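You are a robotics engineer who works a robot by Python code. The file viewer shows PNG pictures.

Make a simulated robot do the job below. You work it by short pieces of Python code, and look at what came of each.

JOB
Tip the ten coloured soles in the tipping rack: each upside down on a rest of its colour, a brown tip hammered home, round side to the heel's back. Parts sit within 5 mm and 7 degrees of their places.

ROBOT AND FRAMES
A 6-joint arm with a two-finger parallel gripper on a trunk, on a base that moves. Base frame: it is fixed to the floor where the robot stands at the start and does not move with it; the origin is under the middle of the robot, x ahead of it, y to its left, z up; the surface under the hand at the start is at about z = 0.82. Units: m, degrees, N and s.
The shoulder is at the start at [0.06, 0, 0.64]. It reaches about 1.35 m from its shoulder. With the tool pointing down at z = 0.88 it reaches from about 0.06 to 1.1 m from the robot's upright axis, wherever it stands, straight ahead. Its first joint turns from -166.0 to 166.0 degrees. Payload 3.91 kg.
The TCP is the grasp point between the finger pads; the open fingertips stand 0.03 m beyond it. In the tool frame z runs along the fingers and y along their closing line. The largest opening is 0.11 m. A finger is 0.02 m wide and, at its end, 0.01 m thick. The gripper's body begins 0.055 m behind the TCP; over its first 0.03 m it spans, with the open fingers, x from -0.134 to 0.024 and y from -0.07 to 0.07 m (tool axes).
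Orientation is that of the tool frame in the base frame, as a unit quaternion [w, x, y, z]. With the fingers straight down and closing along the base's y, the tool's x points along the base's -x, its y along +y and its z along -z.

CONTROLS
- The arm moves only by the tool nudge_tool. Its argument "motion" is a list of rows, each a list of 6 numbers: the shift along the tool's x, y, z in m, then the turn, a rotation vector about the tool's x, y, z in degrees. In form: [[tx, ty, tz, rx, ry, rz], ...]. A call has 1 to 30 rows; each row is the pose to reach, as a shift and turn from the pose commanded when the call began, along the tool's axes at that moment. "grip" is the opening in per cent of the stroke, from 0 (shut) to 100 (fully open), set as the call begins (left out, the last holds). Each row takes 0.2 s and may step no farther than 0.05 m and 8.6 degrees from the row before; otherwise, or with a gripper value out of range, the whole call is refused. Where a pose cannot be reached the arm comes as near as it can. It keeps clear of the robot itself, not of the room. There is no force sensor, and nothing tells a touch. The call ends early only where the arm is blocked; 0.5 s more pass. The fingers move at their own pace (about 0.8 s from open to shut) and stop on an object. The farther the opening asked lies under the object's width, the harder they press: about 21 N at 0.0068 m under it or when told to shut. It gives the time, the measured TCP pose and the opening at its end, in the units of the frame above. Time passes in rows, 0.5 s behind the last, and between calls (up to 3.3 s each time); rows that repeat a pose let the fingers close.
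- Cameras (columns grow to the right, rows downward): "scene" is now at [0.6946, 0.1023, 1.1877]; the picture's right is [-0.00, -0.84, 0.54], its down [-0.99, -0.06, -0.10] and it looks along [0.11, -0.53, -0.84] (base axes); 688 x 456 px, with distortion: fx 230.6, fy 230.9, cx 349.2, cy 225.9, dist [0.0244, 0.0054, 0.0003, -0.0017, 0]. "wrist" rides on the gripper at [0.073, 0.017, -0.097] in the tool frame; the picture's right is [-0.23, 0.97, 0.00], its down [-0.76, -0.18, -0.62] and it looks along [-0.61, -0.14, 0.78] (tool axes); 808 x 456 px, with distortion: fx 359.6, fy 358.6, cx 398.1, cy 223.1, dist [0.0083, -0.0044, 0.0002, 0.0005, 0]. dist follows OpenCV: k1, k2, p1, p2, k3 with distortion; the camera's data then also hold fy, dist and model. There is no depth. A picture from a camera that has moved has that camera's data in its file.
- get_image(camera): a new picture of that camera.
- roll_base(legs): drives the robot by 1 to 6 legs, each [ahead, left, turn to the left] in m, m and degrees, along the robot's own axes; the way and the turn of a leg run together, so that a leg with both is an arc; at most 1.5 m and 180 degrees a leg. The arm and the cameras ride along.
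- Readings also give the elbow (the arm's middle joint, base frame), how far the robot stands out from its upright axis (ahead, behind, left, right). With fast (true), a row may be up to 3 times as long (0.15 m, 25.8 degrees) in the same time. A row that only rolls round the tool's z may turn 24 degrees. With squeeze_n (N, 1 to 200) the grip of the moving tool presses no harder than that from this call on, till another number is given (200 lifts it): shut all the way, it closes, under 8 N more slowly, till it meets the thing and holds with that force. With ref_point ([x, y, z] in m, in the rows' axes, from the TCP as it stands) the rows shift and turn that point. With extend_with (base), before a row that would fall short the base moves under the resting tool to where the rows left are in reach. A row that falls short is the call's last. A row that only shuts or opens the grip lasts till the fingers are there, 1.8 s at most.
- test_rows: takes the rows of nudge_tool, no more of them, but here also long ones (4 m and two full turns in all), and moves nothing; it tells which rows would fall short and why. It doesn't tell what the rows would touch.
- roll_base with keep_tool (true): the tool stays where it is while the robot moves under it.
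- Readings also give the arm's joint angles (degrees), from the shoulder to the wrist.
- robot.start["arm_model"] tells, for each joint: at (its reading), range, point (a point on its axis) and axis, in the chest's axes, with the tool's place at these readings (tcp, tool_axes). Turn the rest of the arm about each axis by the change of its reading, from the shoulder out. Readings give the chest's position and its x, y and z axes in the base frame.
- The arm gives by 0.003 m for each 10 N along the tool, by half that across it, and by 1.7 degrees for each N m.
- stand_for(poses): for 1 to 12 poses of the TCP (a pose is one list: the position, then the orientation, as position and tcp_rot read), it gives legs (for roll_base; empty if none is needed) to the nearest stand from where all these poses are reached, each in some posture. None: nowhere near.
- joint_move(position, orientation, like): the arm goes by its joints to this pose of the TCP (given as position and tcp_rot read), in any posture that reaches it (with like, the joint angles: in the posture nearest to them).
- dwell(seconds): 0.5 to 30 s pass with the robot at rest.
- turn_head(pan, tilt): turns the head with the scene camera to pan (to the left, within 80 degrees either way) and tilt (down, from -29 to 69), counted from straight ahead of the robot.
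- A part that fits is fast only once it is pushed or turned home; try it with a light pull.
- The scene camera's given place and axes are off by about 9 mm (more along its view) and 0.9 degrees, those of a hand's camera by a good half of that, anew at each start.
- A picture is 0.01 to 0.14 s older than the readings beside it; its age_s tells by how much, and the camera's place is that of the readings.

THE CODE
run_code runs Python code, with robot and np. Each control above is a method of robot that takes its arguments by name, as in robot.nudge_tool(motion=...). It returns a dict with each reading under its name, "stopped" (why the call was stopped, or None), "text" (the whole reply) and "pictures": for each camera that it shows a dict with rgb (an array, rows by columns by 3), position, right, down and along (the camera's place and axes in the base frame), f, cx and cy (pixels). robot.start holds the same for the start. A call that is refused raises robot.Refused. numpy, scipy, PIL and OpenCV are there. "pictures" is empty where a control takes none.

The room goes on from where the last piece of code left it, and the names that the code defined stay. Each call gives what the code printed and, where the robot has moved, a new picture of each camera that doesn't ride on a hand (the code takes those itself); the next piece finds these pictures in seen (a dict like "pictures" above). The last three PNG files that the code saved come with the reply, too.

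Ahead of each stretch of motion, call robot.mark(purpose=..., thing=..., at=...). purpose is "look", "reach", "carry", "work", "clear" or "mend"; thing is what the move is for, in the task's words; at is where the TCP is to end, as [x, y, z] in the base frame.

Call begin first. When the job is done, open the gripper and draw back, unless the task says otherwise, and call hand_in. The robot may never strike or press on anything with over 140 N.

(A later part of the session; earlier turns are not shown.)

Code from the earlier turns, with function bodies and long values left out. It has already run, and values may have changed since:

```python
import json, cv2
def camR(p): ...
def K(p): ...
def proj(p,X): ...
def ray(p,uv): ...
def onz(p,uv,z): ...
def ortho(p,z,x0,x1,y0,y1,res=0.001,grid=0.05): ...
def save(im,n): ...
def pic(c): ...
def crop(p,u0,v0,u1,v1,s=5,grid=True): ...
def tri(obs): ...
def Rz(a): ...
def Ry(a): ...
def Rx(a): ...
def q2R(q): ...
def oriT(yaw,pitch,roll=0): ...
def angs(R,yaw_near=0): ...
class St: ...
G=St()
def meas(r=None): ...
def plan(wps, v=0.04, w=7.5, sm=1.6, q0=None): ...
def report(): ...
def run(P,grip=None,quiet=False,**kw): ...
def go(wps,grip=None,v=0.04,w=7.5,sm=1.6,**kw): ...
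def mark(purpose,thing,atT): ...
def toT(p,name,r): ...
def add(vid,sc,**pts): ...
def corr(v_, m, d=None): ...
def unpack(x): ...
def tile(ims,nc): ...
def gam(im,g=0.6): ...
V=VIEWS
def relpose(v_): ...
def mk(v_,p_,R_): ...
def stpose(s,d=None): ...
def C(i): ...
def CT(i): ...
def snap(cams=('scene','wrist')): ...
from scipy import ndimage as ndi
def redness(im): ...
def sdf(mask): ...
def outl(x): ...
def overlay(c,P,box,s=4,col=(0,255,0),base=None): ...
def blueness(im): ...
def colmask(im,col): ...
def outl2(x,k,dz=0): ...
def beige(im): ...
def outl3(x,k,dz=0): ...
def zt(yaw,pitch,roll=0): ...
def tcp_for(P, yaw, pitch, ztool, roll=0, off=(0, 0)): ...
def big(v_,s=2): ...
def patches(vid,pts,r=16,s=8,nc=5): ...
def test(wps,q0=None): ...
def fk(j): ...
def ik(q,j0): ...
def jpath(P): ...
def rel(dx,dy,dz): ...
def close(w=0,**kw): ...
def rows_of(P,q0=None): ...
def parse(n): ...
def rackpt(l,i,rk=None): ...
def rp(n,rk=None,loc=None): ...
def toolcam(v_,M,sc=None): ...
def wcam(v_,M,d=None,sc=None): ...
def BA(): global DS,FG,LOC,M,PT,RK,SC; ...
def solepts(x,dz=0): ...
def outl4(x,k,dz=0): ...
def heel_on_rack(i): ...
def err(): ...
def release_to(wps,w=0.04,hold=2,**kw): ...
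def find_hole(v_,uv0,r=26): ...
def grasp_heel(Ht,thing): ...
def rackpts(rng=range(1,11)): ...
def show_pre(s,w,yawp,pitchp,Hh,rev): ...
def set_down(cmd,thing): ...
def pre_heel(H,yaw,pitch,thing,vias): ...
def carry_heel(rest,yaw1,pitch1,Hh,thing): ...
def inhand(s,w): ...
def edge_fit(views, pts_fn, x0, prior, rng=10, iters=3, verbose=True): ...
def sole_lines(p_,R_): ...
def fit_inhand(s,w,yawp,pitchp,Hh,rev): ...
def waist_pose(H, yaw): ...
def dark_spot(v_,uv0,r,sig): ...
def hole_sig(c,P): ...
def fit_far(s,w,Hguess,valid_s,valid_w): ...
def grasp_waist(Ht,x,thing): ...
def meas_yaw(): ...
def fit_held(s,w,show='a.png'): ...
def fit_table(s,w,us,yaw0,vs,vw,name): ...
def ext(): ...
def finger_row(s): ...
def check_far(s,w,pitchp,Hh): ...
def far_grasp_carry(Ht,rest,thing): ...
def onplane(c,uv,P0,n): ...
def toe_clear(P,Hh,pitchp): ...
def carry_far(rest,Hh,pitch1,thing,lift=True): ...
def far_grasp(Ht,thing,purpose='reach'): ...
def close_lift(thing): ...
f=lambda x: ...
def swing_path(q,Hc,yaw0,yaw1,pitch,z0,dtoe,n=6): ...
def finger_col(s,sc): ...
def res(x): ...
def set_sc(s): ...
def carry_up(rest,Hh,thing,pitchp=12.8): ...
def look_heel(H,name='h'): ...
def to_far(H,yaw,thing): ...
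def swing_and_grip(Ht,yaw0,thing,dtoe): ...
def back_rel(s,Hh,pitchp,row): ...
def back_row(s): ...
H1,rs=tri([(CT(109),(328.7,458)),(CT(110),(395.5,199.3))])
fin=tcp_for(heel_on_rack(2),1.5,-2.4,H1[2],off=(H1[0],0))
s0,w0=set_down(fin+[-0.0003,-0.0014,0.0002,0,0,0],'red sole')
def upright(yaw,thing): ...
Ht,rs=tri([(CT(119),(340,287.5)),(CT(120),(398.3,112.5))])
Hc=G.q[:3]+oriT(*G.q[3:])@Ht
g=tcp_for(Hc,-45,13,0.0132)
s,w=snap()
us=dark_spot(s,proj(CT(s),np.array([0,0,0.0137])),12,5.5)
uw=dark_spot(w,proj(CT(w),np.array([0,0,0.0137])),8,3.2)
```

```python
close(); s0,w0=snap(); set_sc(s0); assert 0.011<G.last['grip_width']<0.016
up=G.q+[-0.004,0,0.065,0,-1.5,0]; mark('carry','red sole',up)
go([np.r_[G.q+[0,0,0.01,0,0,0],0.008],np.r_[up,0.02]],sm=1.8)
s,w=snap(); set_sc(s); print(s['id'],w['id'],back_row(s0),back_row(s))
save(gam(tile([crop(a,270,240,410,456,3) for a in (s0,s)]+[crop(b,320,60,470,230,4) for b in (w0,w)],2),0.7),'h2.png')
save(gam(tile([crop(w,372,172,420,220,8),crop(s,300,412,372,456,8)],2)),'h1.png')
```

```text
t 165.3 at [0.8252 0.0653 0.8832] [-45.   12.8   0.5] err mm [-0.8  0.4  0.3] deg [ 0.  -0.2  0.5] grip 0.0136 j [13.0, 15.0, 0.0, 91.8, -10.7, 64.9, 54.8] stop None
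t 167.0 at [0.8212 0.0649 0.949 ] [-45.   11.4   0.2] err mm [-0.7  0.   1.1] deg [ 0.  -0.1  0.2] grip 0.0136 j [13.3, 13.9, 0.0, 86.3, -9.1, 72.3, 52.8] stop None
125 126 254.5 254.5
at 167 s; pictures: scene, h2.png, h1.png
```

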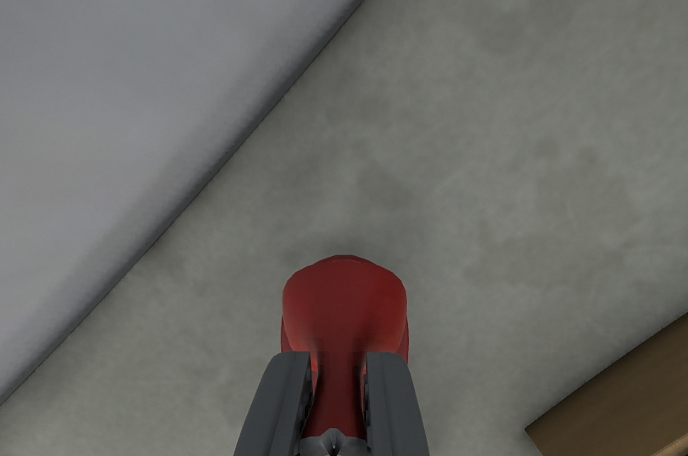

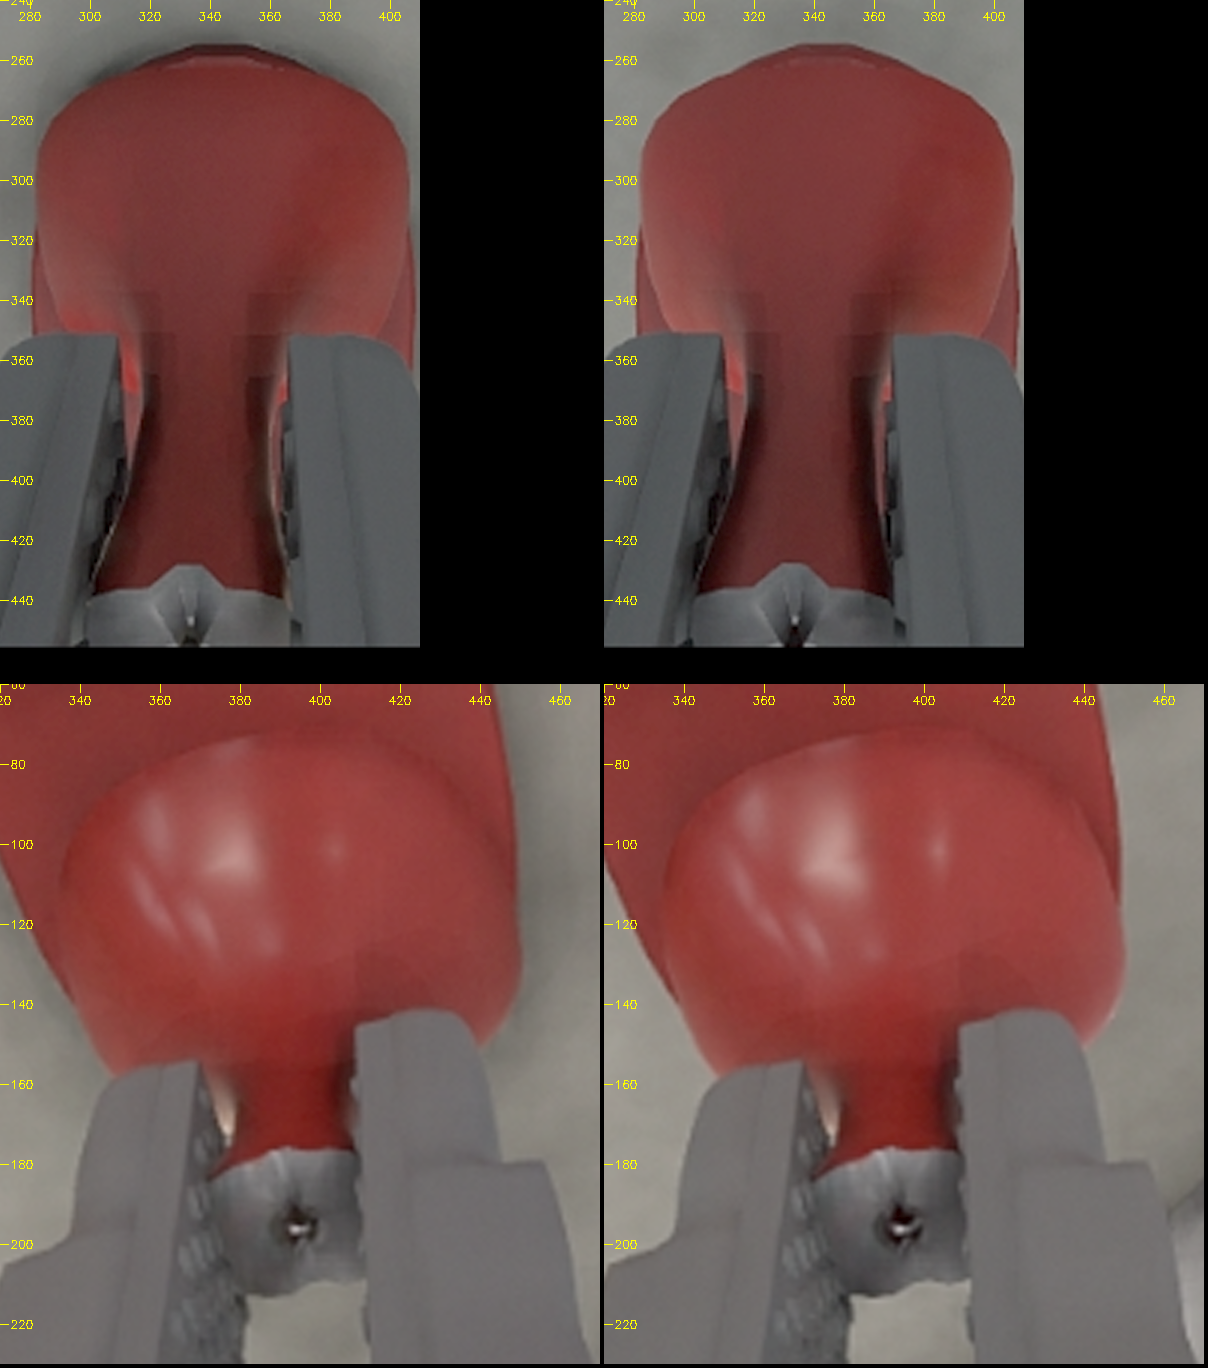

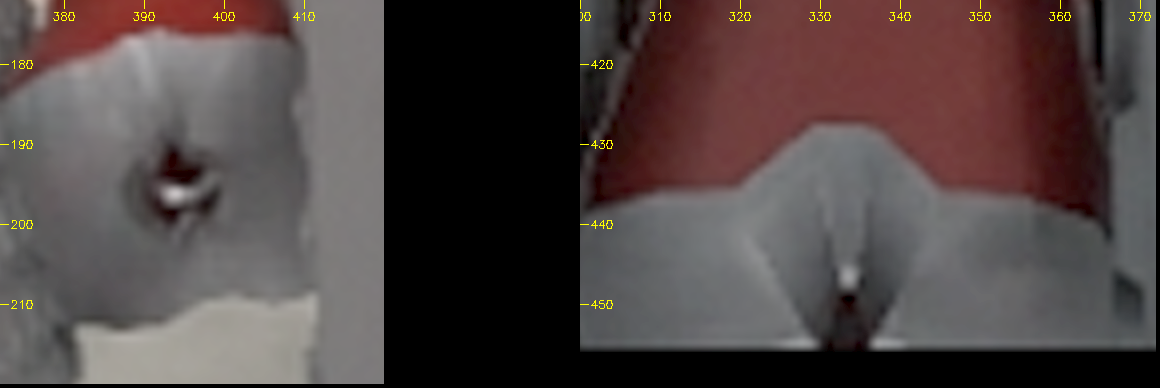

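```python
H0,rs=tri([(CT(125),(333.4,461.5)),(CT(126),(393.8,195.5))]); print(H0,rs); H0[1]=0
fin=tcp_for(heel_on_rack(1),1.3,0.8,H0[2],off=(H0[0],0)); pre=fin+[-0.002,0,0.03,0,0,0]; q=G.q
P=plan([[q[0]-0.025,q[1]+0.012,1.002,-42,5,0,0.022],[pre[0]+0.025,pre[1],1.005,1.3,0.8,0],np.r_[pre,0.018]],v=0.033,sm=2.8)
cl=toe_clear(P,H0,12.8); print(cl,len(P)); assert min(cl.values())>0.015
mark('carry','red sole',fin); run(P)
s,w=snap(); set_sc(s); print(s['id'],w['id'],back_row(s)); check_far(s,w,12.8,H0)
save(gam(tile([crop(w,372,172,420,220,8),crop(s,300,412,372,456,8),crop(s,310,230,382,274,8),crop(w,360,60,430,100,8)],2)),'h1.png')
```

```text
[ 0.0004 -0.      0.0125] [array([0.5, 0.1]), array([ 0.3, -0. ])]
{'tips': 1, 'heels': np.float64(0.02467055050123601)} 18
t 171.3 at [0.5663 0.2801 0.9577] [ 1.1  0.9 -0.1] err mm [0.4 1.2 1.6] deg [-0.2  0.1 -0.1] grip 0.0136 j [-8.3, -2.4, 0.0, 104.5, -0.5, 77.0, 26.3] stop None
127 128 237.5
edges 21 median 0.61
rpy [-1.152   3.8487  0.0529] lateral offset at seat, ball (mm) [np.float64(-1.0), np.float64(-0.6)]
at 171 s; pictures: scene, p1.png, p2.png, h1.png
```

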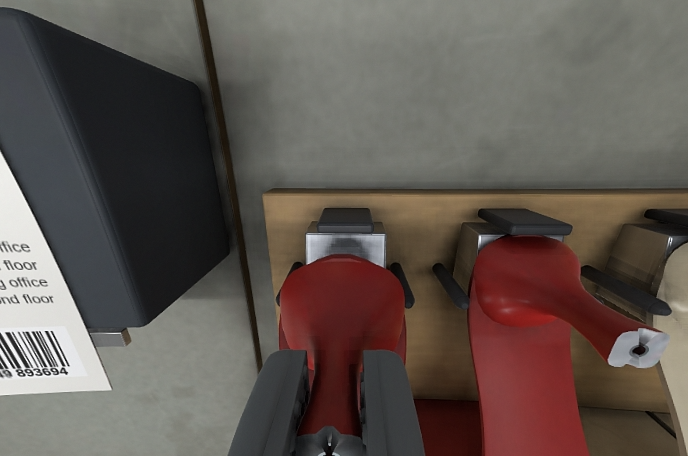

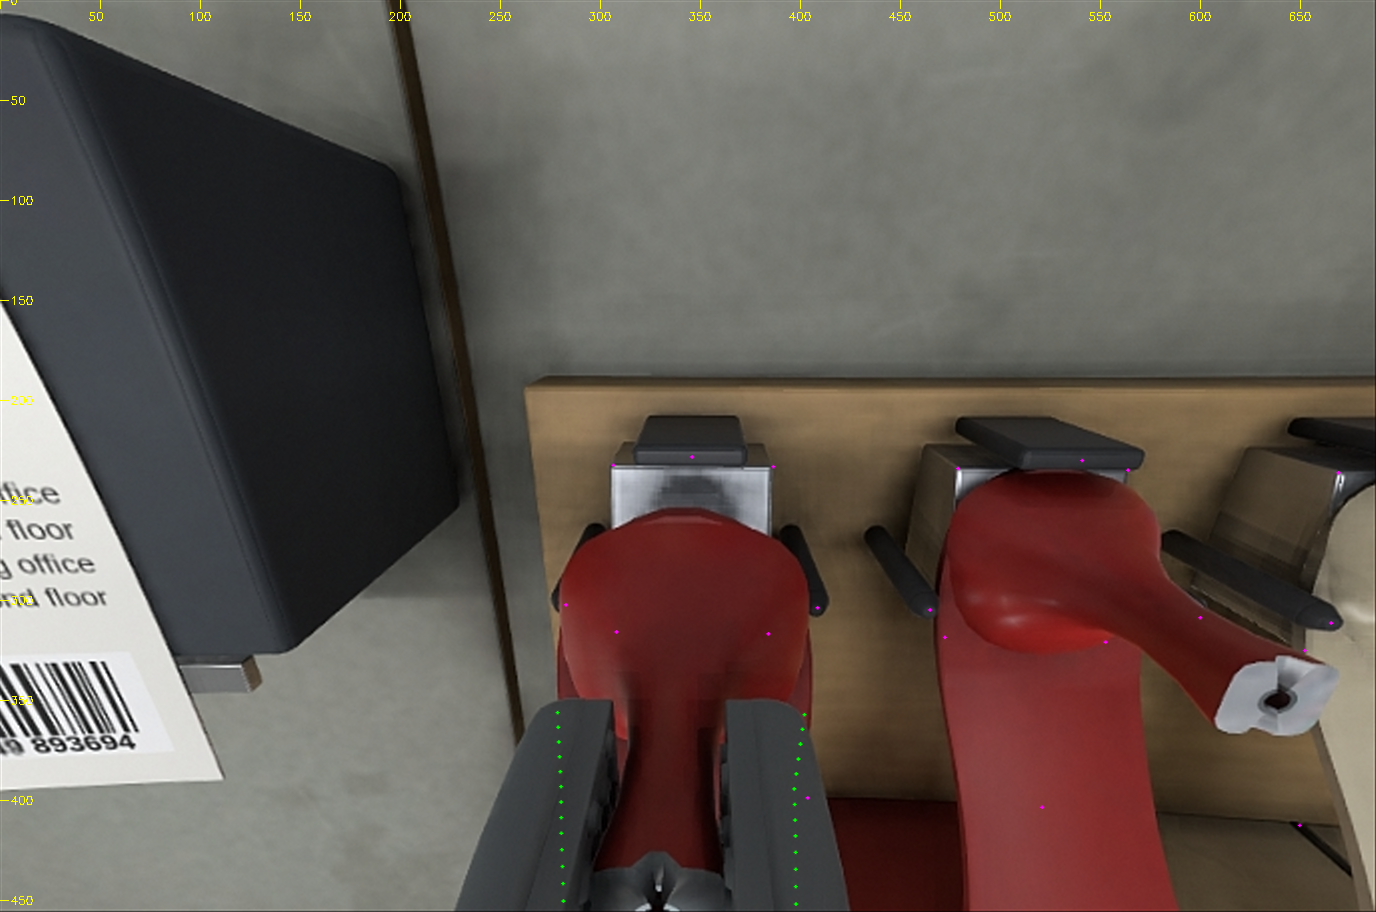

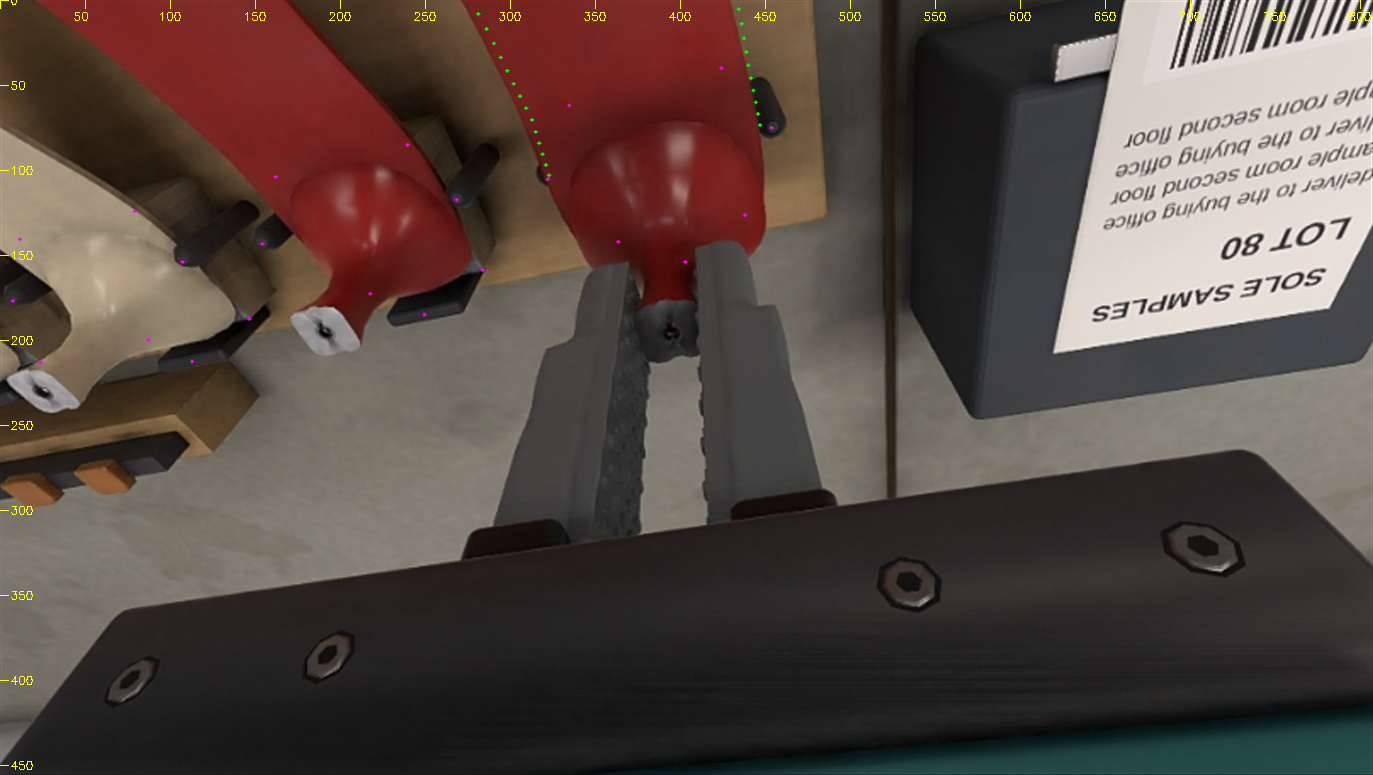

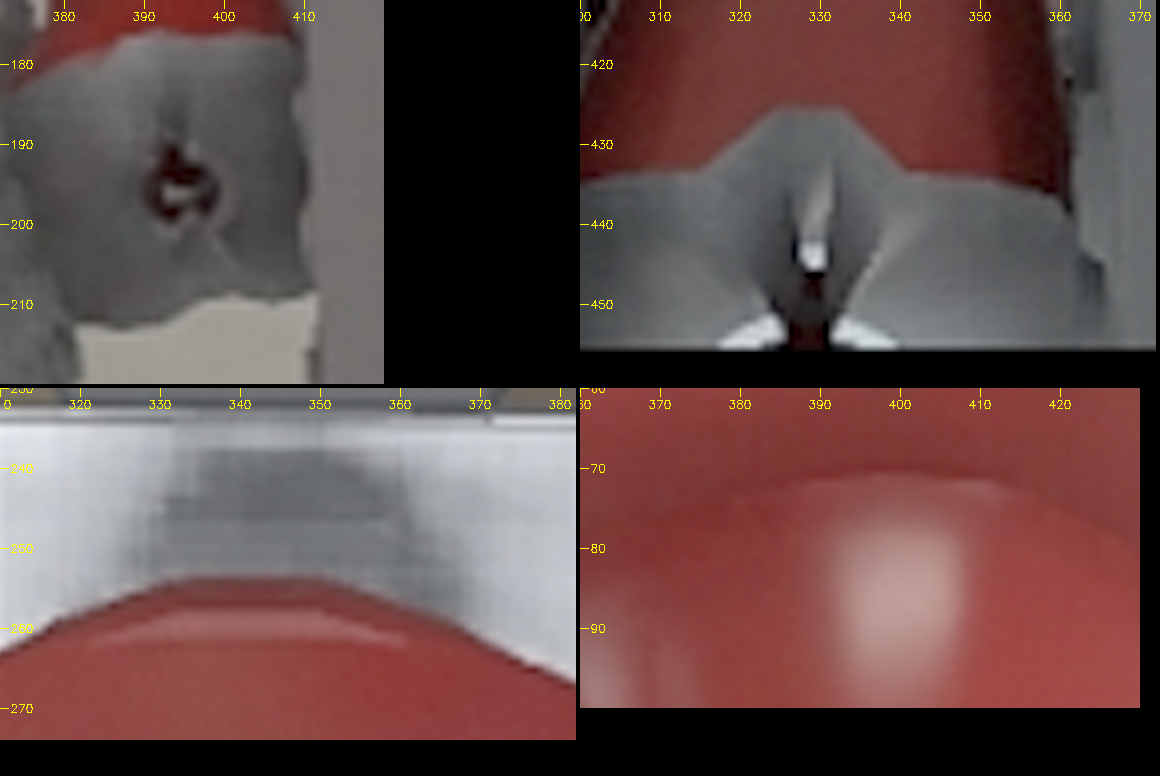

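```python
s0,w0=set_down(fin+[-0.0005,0.0001,0.0,0,0,0],'red sole'); set_sc(s0)
save(tile([s0['rgb'],w0['rgb']],2),'p1.png')
for v_ in V:
    if v_['cam']=='scene' and v_['id']>13: set_sc(v_)
save(gam(tile([crop(V[99],200,85,560,180,4),crop(V[19],150,20,570,175,3.4),crop(V[35],0,20,688,175,2.1)],1),0.8),'m1.png')
save(gam(tile([crop(V[14+2],0,0,220,70,5),crop(V[36],330,270,808,400,3),crop(V[20],0,280,420,380,3.4)],1),0.8),'m2.png')
```

```text
t 172.5 at [0.5672 0.2802 0.9279] [ 1.1  0.7 -0. ] err mm [-0.3  1.2  1.8] deg [-0.2 -0.1 -0. ] grip 0.0136 j [-8.1, -1.8, 0.0, 107.0, -0.3, 74.1, 26.2] stop None
at 172 s; pictures: scene, p1.png, m1.png, m2.png
```

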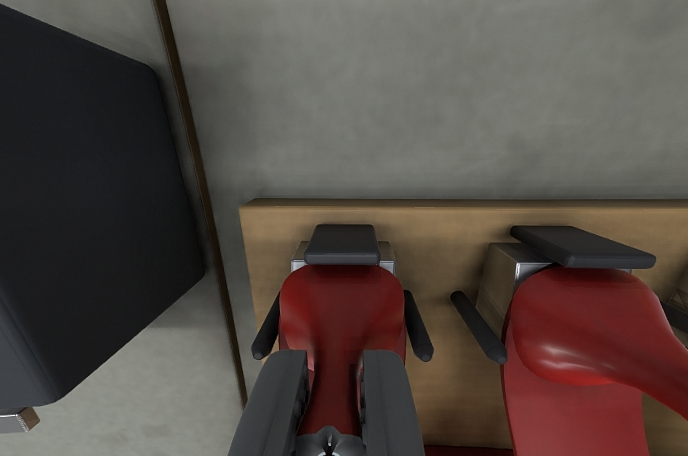

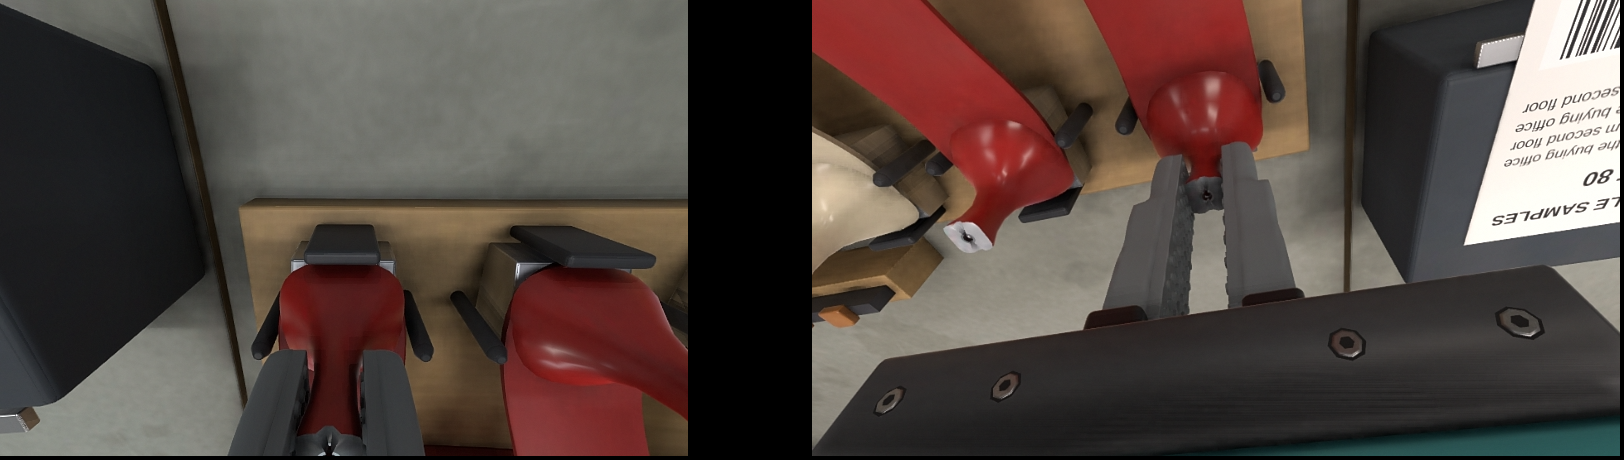

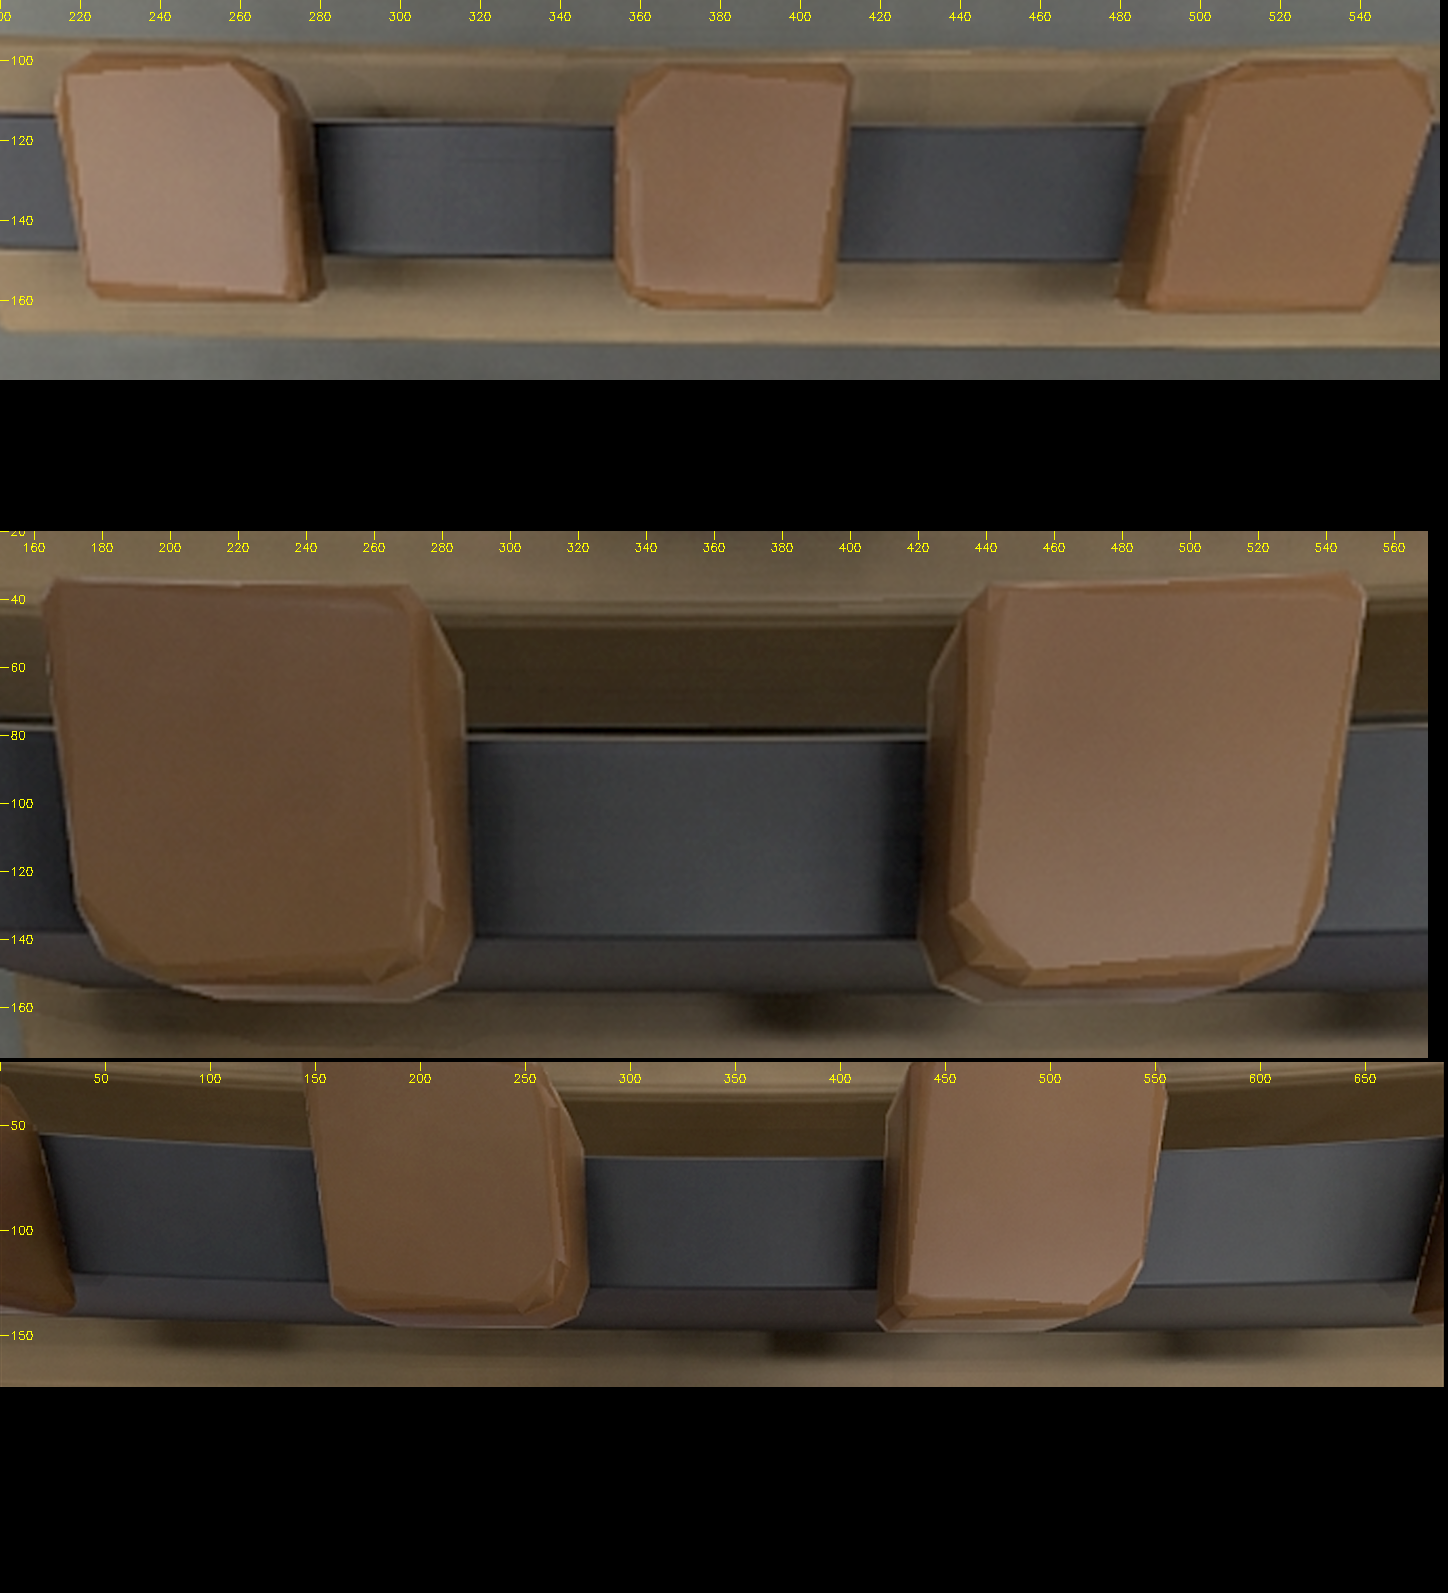

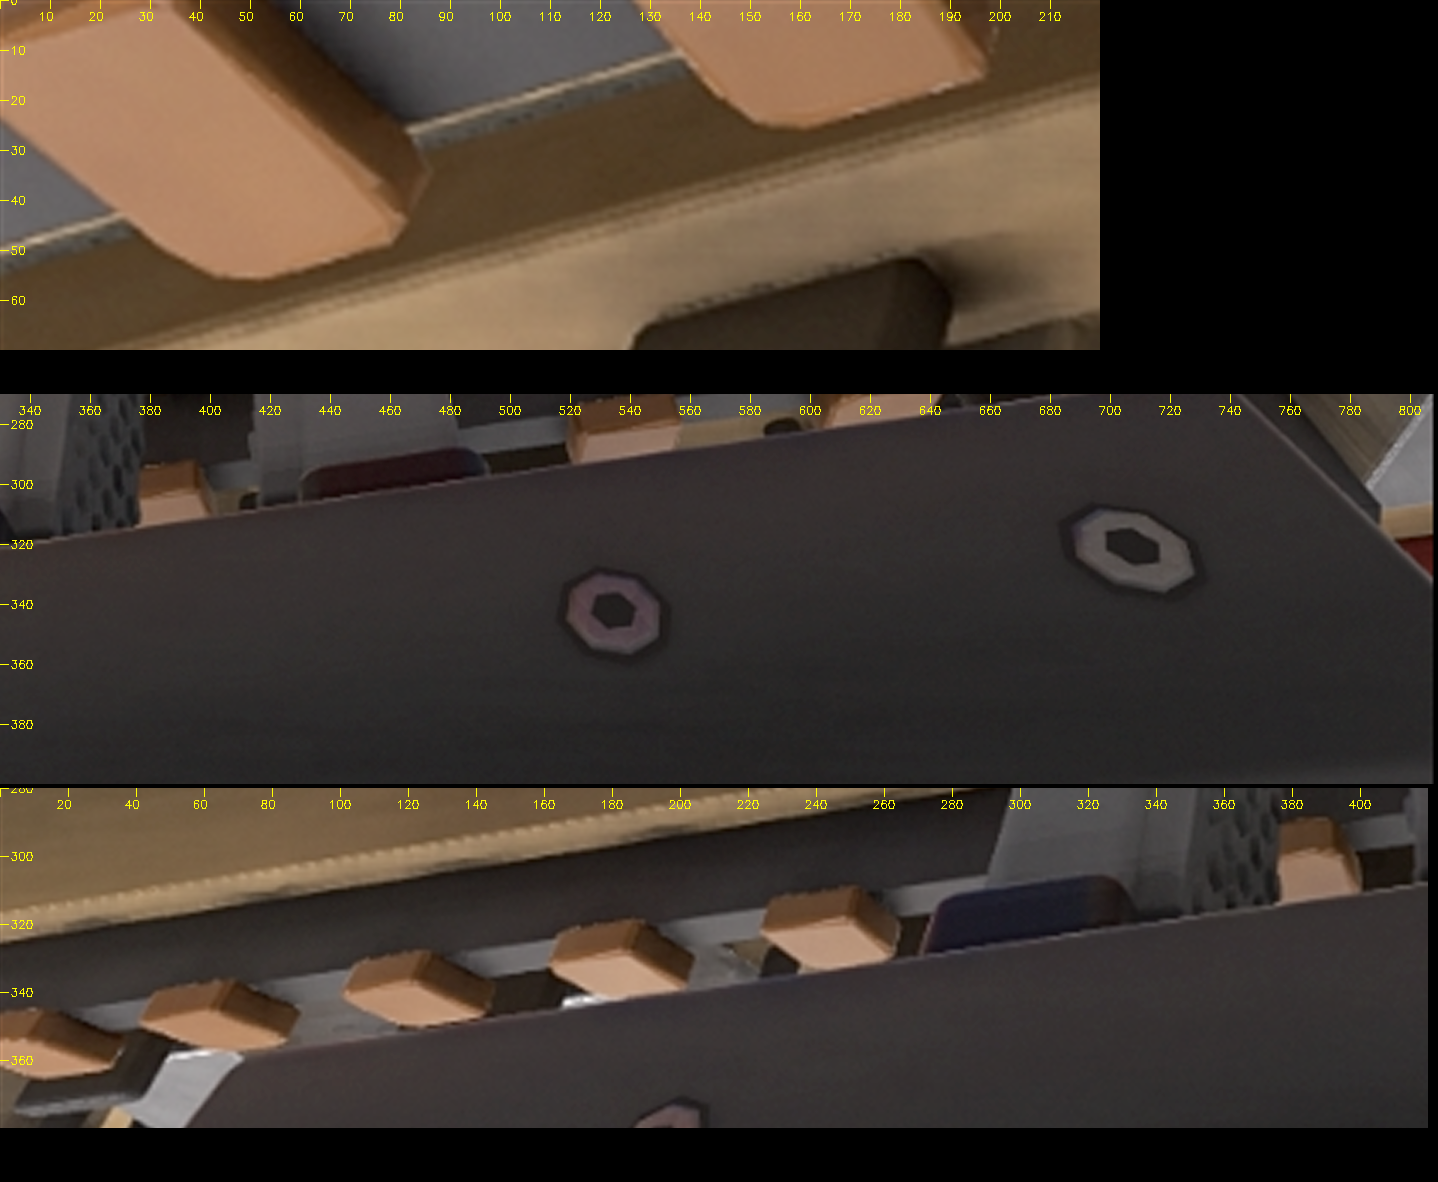

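```python
def tipmask(v_,uv,r=90,th=None):
    im=v_['rgb']; H_,W_=im.shape[:2]; u0,v0=max(0,int(uv[0])-r),max(0,int(uv[1])-r)
    sub=cv2.resize(cv2.GaussianBlur(im[v0:v0+2*r,u0:u0+2*r].astype(np.float32),(0,0),0.5),None,fx=3,fy=3,interpolation=cv2.INTER_CUBIC)
    f=(sub[...,0]-sub[...,1]*1.0)-0.62*(sub[...,1]-sub[...,2])-0.04*sub[...,0]
    k=(int((uv[1]-v0)*3),int((uv[0]-u0)*3)); fc=np.median(f[max(0,k[0]-12):k[0]+12,max(0,k[1]-12):k[1]+12])
    m=f>(th or 0.33)*fc; m=ndi.binary_opening(m,iterations=2); lab,n=ndi.label(m); l=lab[k]
    if l==0: return None
    m=ndi.binary_fill_holes(lab==l); c=max(cv2.findContours(m.astype(np.uint8),cv2.RETR_EXTERNAL,cv2.CHAIN_APPROX_NONE)[0],key=len)[:,0].astype(float)
    return (c+0.5)/3-0.5+[u0,v0]
TIPY=lambda k: 0.031-0.037*(k-1)
TIP0={k:np.array([0.6315+0.011*(0.031-TIPY(k)),TIPY(k),0.875]) for k in range(1,11)}
cand={}
ims=[]
for vid in (17,19,33,35,97,99,21,23,69,71,77):
    c=C(vid); o=crop(c,0,0,688,290,1,grid=False)
    for k in TIP0:
        uv=proj(c,TIP0[k])
        if not(20<uv[0]<668 and 10<uv[1]<440): continue
        ct=tipmask(V[vid],uv)
        if ct is None or ct[:,0].min()<1 or ct[:,0].max()>686 or ct[:,1].min()<1: continue
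        cand[k,vid]=ct; cv2.polylines(o,[(ct*16).astype(np.int32)],True,(0,255,0),1,cv2.LINE_AA,4); cv2.putText(o,str(k),(int(uv[0]),int(uv[1])),0,0.5,(255,255,0),1)
    cv2.putText(o,str(vid),(5,20),0,0.6,(255,255,0),2); ims.append(o)
save(tile(ims,2),'m1.png')
```

```text
at 172 s; pictures: m1.png
```

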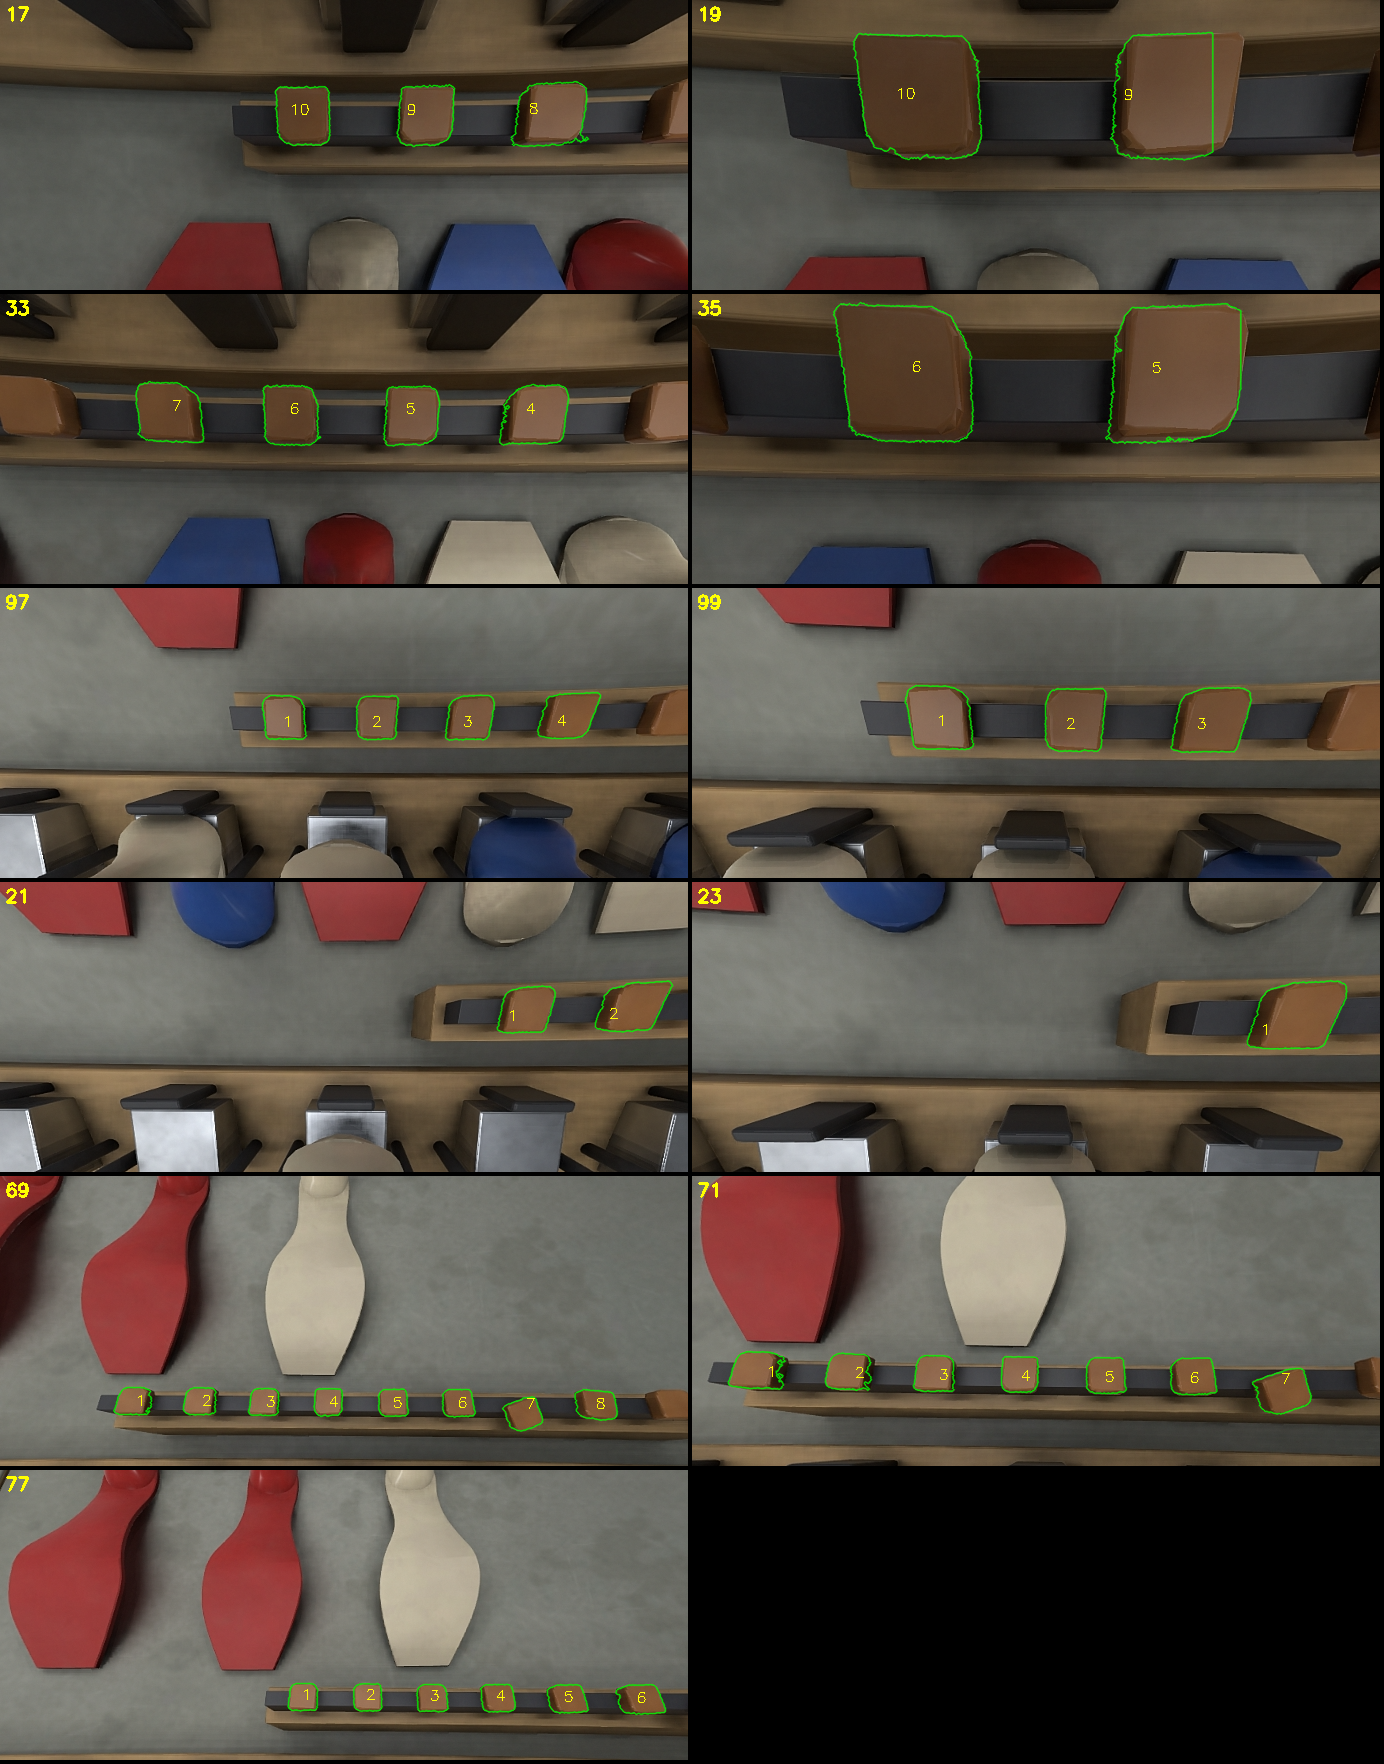

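```python
import inspect
print(sorted(cand.keys()))
for i in sorted(set(k[1] for k in cand))+[49,50,55,61,63,91,92,129,130]:
    c=C(i); print(i,V[i]['rgb'].shape,np.round(c['position'],3),np.round(c['along'],2))
save(tile([V[129]['rgb'],V[130]['rgb']],2),'n1.png')
save(tile([V[i]['rgb'] for i in (17,19,33,35)],2),'n2.png')
save(tile([V[i]['rgb'] for i in (97,99,69,77)],2),'n3.png')
```

```text
[(1, 21), (1, 23), (1, 69), (1, 71), (1, 77), (1, 97), (1, 99), (2, 21), (2, 69), (2, 71), (2, 77), (2, 97), (2, 99), (3, 69), (3, 71), (3, 77), (3, 97), (3, 99), (4, 33), (4, 69), (4, 71), (4, 77), (4, 97), (5, 33), (5, 35), (5, 69), (5, 71), (5, 77), (6, 33), (6, 35), (6, 69), (6, 71), (6, 77), (7, 33), (7, 69), (7, 71), (8, 17), (8, 69), (9, 17), (9, 19), (10, 17), (10, 19)]
17 (456, 688, 3) [ 0.66  -0.281  0.952] [ 0.13 -0.01 -0.99]
19 (456, 688, 3) [ 0.65  -0.278  0.915] [ 0.13 -0.01 -0.99]
21 (456, 688, 3) [0.629 0.092 0.975] [-0.34  0.01 -0.94]
23 (456, 688, 3) [0.634 0.092 0.947] [-0.34  0.01 -0.94]
33 (456, 688, 3) [ 0.657 -0.134  0.953] [ 0.14 -0.01 -0.99]
35 (456, 688, 3) [ 0.651 -0.133  0.914] [ 0.13 -0.02 -0.99]
69 (456, 688, 3) [ 0.601 -0.095  1.005] [ 0.26  0.02 -0.96]
71 (456, 688, 3) [ 0.604 -0.092  0.974] [ 0.19  0.02 -0.98]
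77 (456, 688, 3) [0.598 0.    1.005] [ 0.27  0.02 -0.96]
97 (456, 688, 3) [0.629 0.001 0.977] [-0.33  0.01 -0.94]
99 (456, 688, 3) [ 0.63  -0.     0.946] [-0.33  0.01 -0.94]
49 (456, 688, 3) [ 0.864 -0.355  0.923] [-0.14  0.01 -0.99]
50 (456, 808, 3) [ 0.721 -0.336  0.97 ] [ 0.75 -0.12 -0.64]
55 (456, 688, 3) [ 0.87  -0.355  0.965] [ 0.42  0.09 -0.9 ]
61 (456, 688, 3) [ 0.608 -0.554  1.003] [ 0.23  0.02 -0.97]
63 (456, 688, 3) [ 0.612 -0.552  0.974] [ 0.23  0.02 -0.97]
91 (456, 688, 3) [ 0.84  -0.246  0.938] [ 0.3  -0.27 -0.91]
92 (456, 808, 3) [ 0.752 -0.127  0.904] [ 0.59 -0.79 -0.15]
129 (456, 688, 3) [0.628 0.277 0.946] [-0.33  0.01 -0.94]
130 (456, 808, 3) [0.498 0.296 1.019] [ 0.61 -0.13 -0.78]
at 172 s; pictures: n1.png, n2.png, n3.png
```

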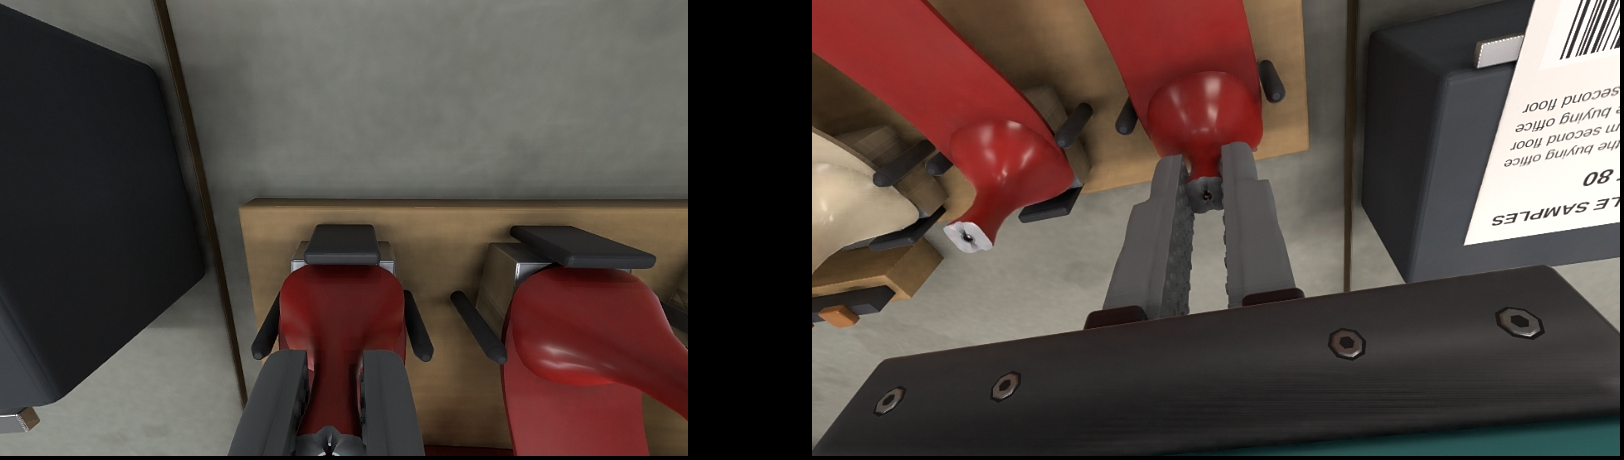

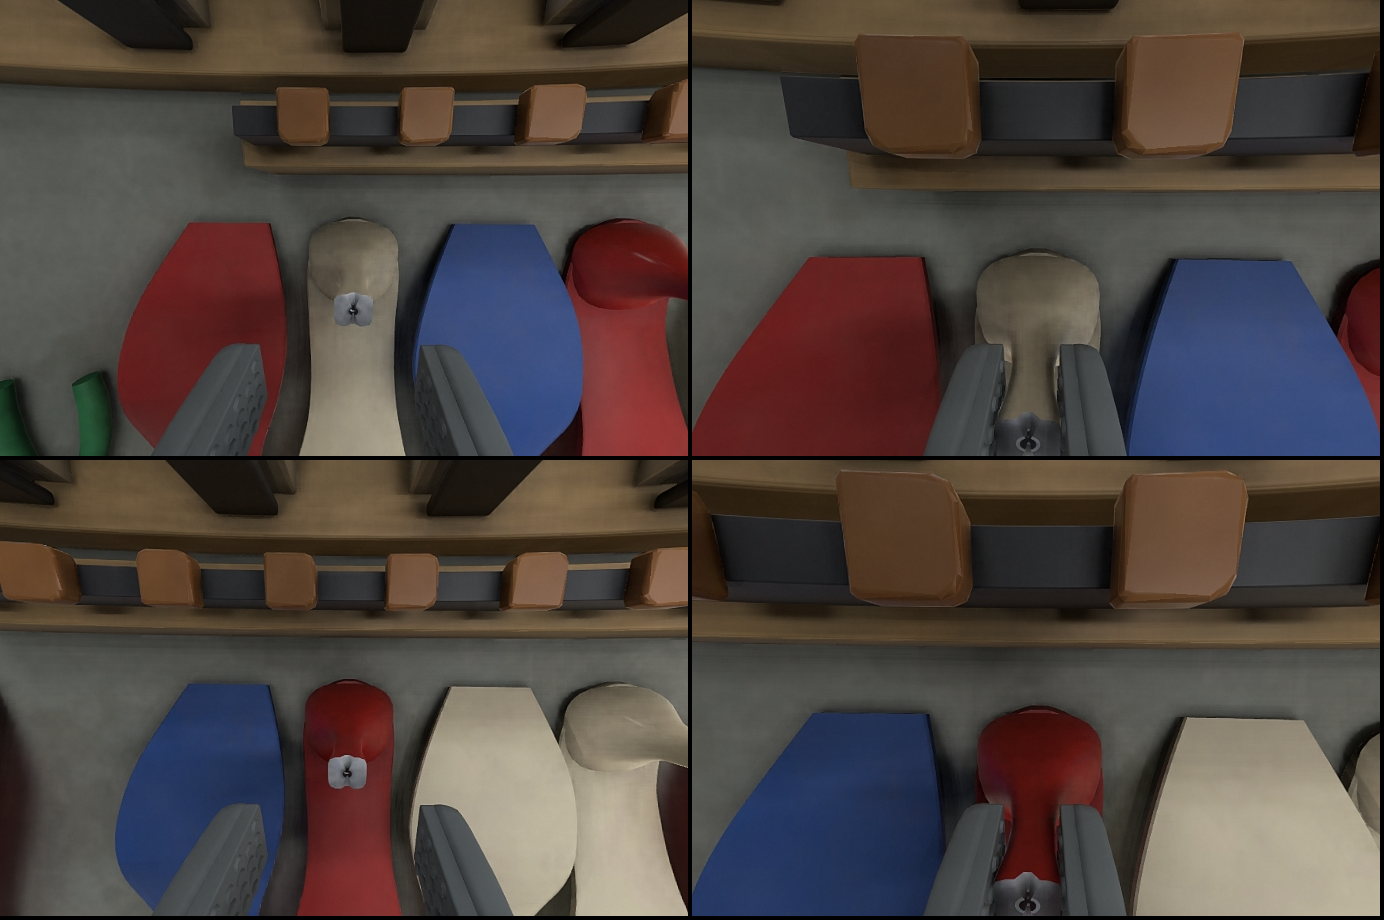

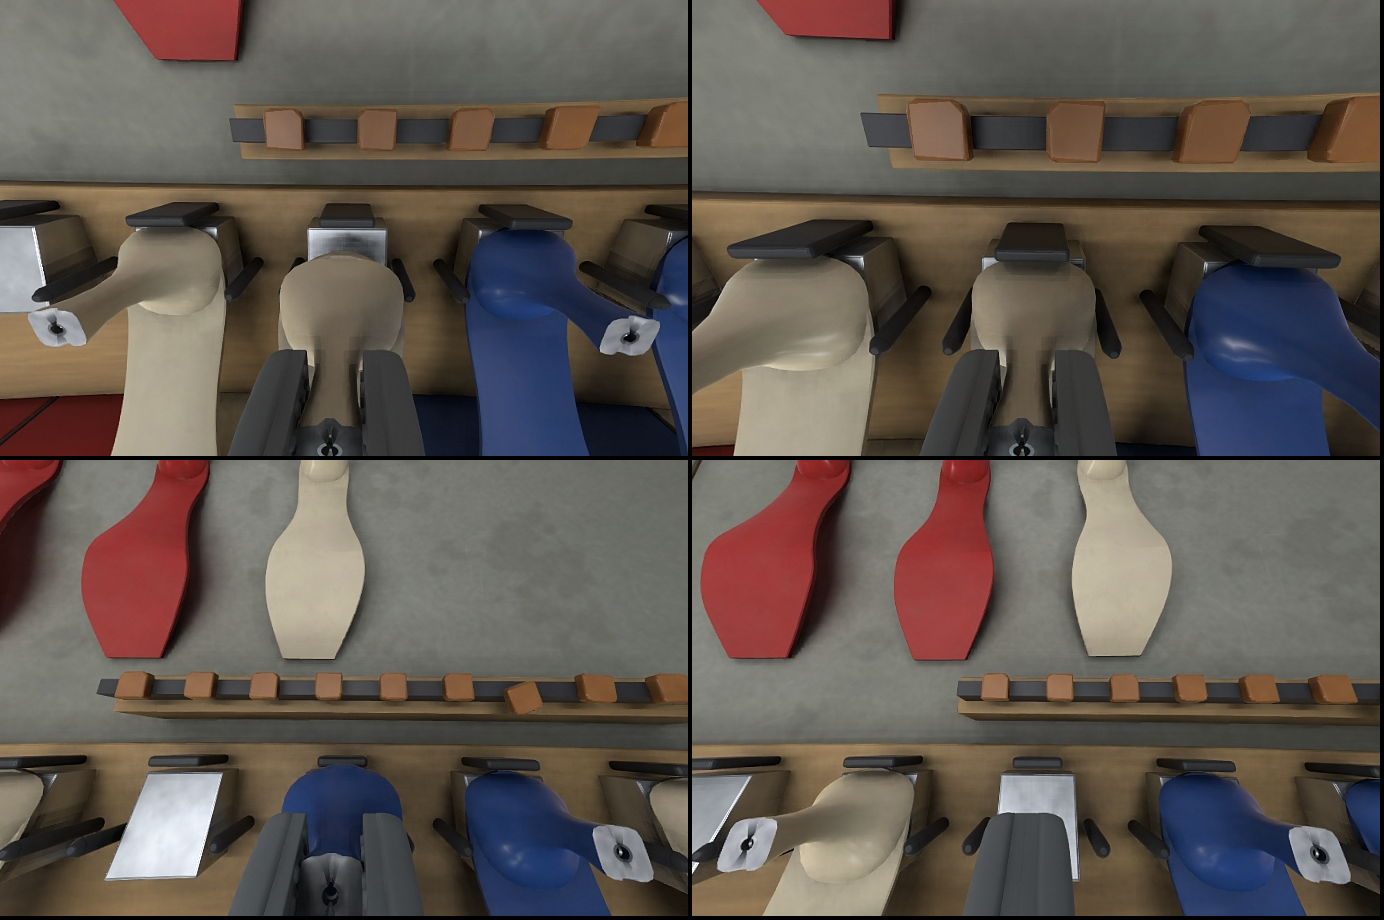

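```python
print(TIP0)
best={1:[99,97],2:[99,97],3:[99,97],4:[97,33],5:[35,33],6:[35,33],7:[33,71],8:[17,33],9:[19,17],10:[19,17]}
def orth_tip(v,P,z,r=0.014,res=0.0001):
    return ortho(C(v),z,P[0]-r,P[0]+r,P[1]-r,P[1]+r,res,0)
ims=[]
for j in range(2):
  for k in range(1,11):
    P=TIP0[k]; im=gam(orth_tip(best[k][j],P,0.878),0.7) if 'gam' in globals() else orth_tip(best[k][j],P,0.878)
    im=np.ascontiguousarray(im); cv2.putText(im,'%d v%d'%(k,best[k][j]),(4,14),0,0.5,(255,255,0),1); ims.append(im)
save(tile(ims,5),'t1.png')
```

```text
{1: array([0.6315, 0.031 , 0.875 ]), 2: array([ 0.6319, -0.006 ,  0.875 ]), 3: array([ 0.6323, -0.043 ,  0.875 ]), 4: array([ 0.6327, -0.08  ,  0.875 ]), 5: array([ 0.6331, -0.117 ,  0.875 ]), 6: array([ 0.6335, -0.154 ,  0.875 ]), 7: array([ 0.6339, -0.191 ,  0.875 ]), 8: array([ 0.6343, -0.228 ,  0.875 ]), 9: array([ 0.6348, -0.265 ,  0.875 ]), 10: array([ 0.6352, -0.302 ,  0.875 ])}
at 172 s; pictures: t1.png
```

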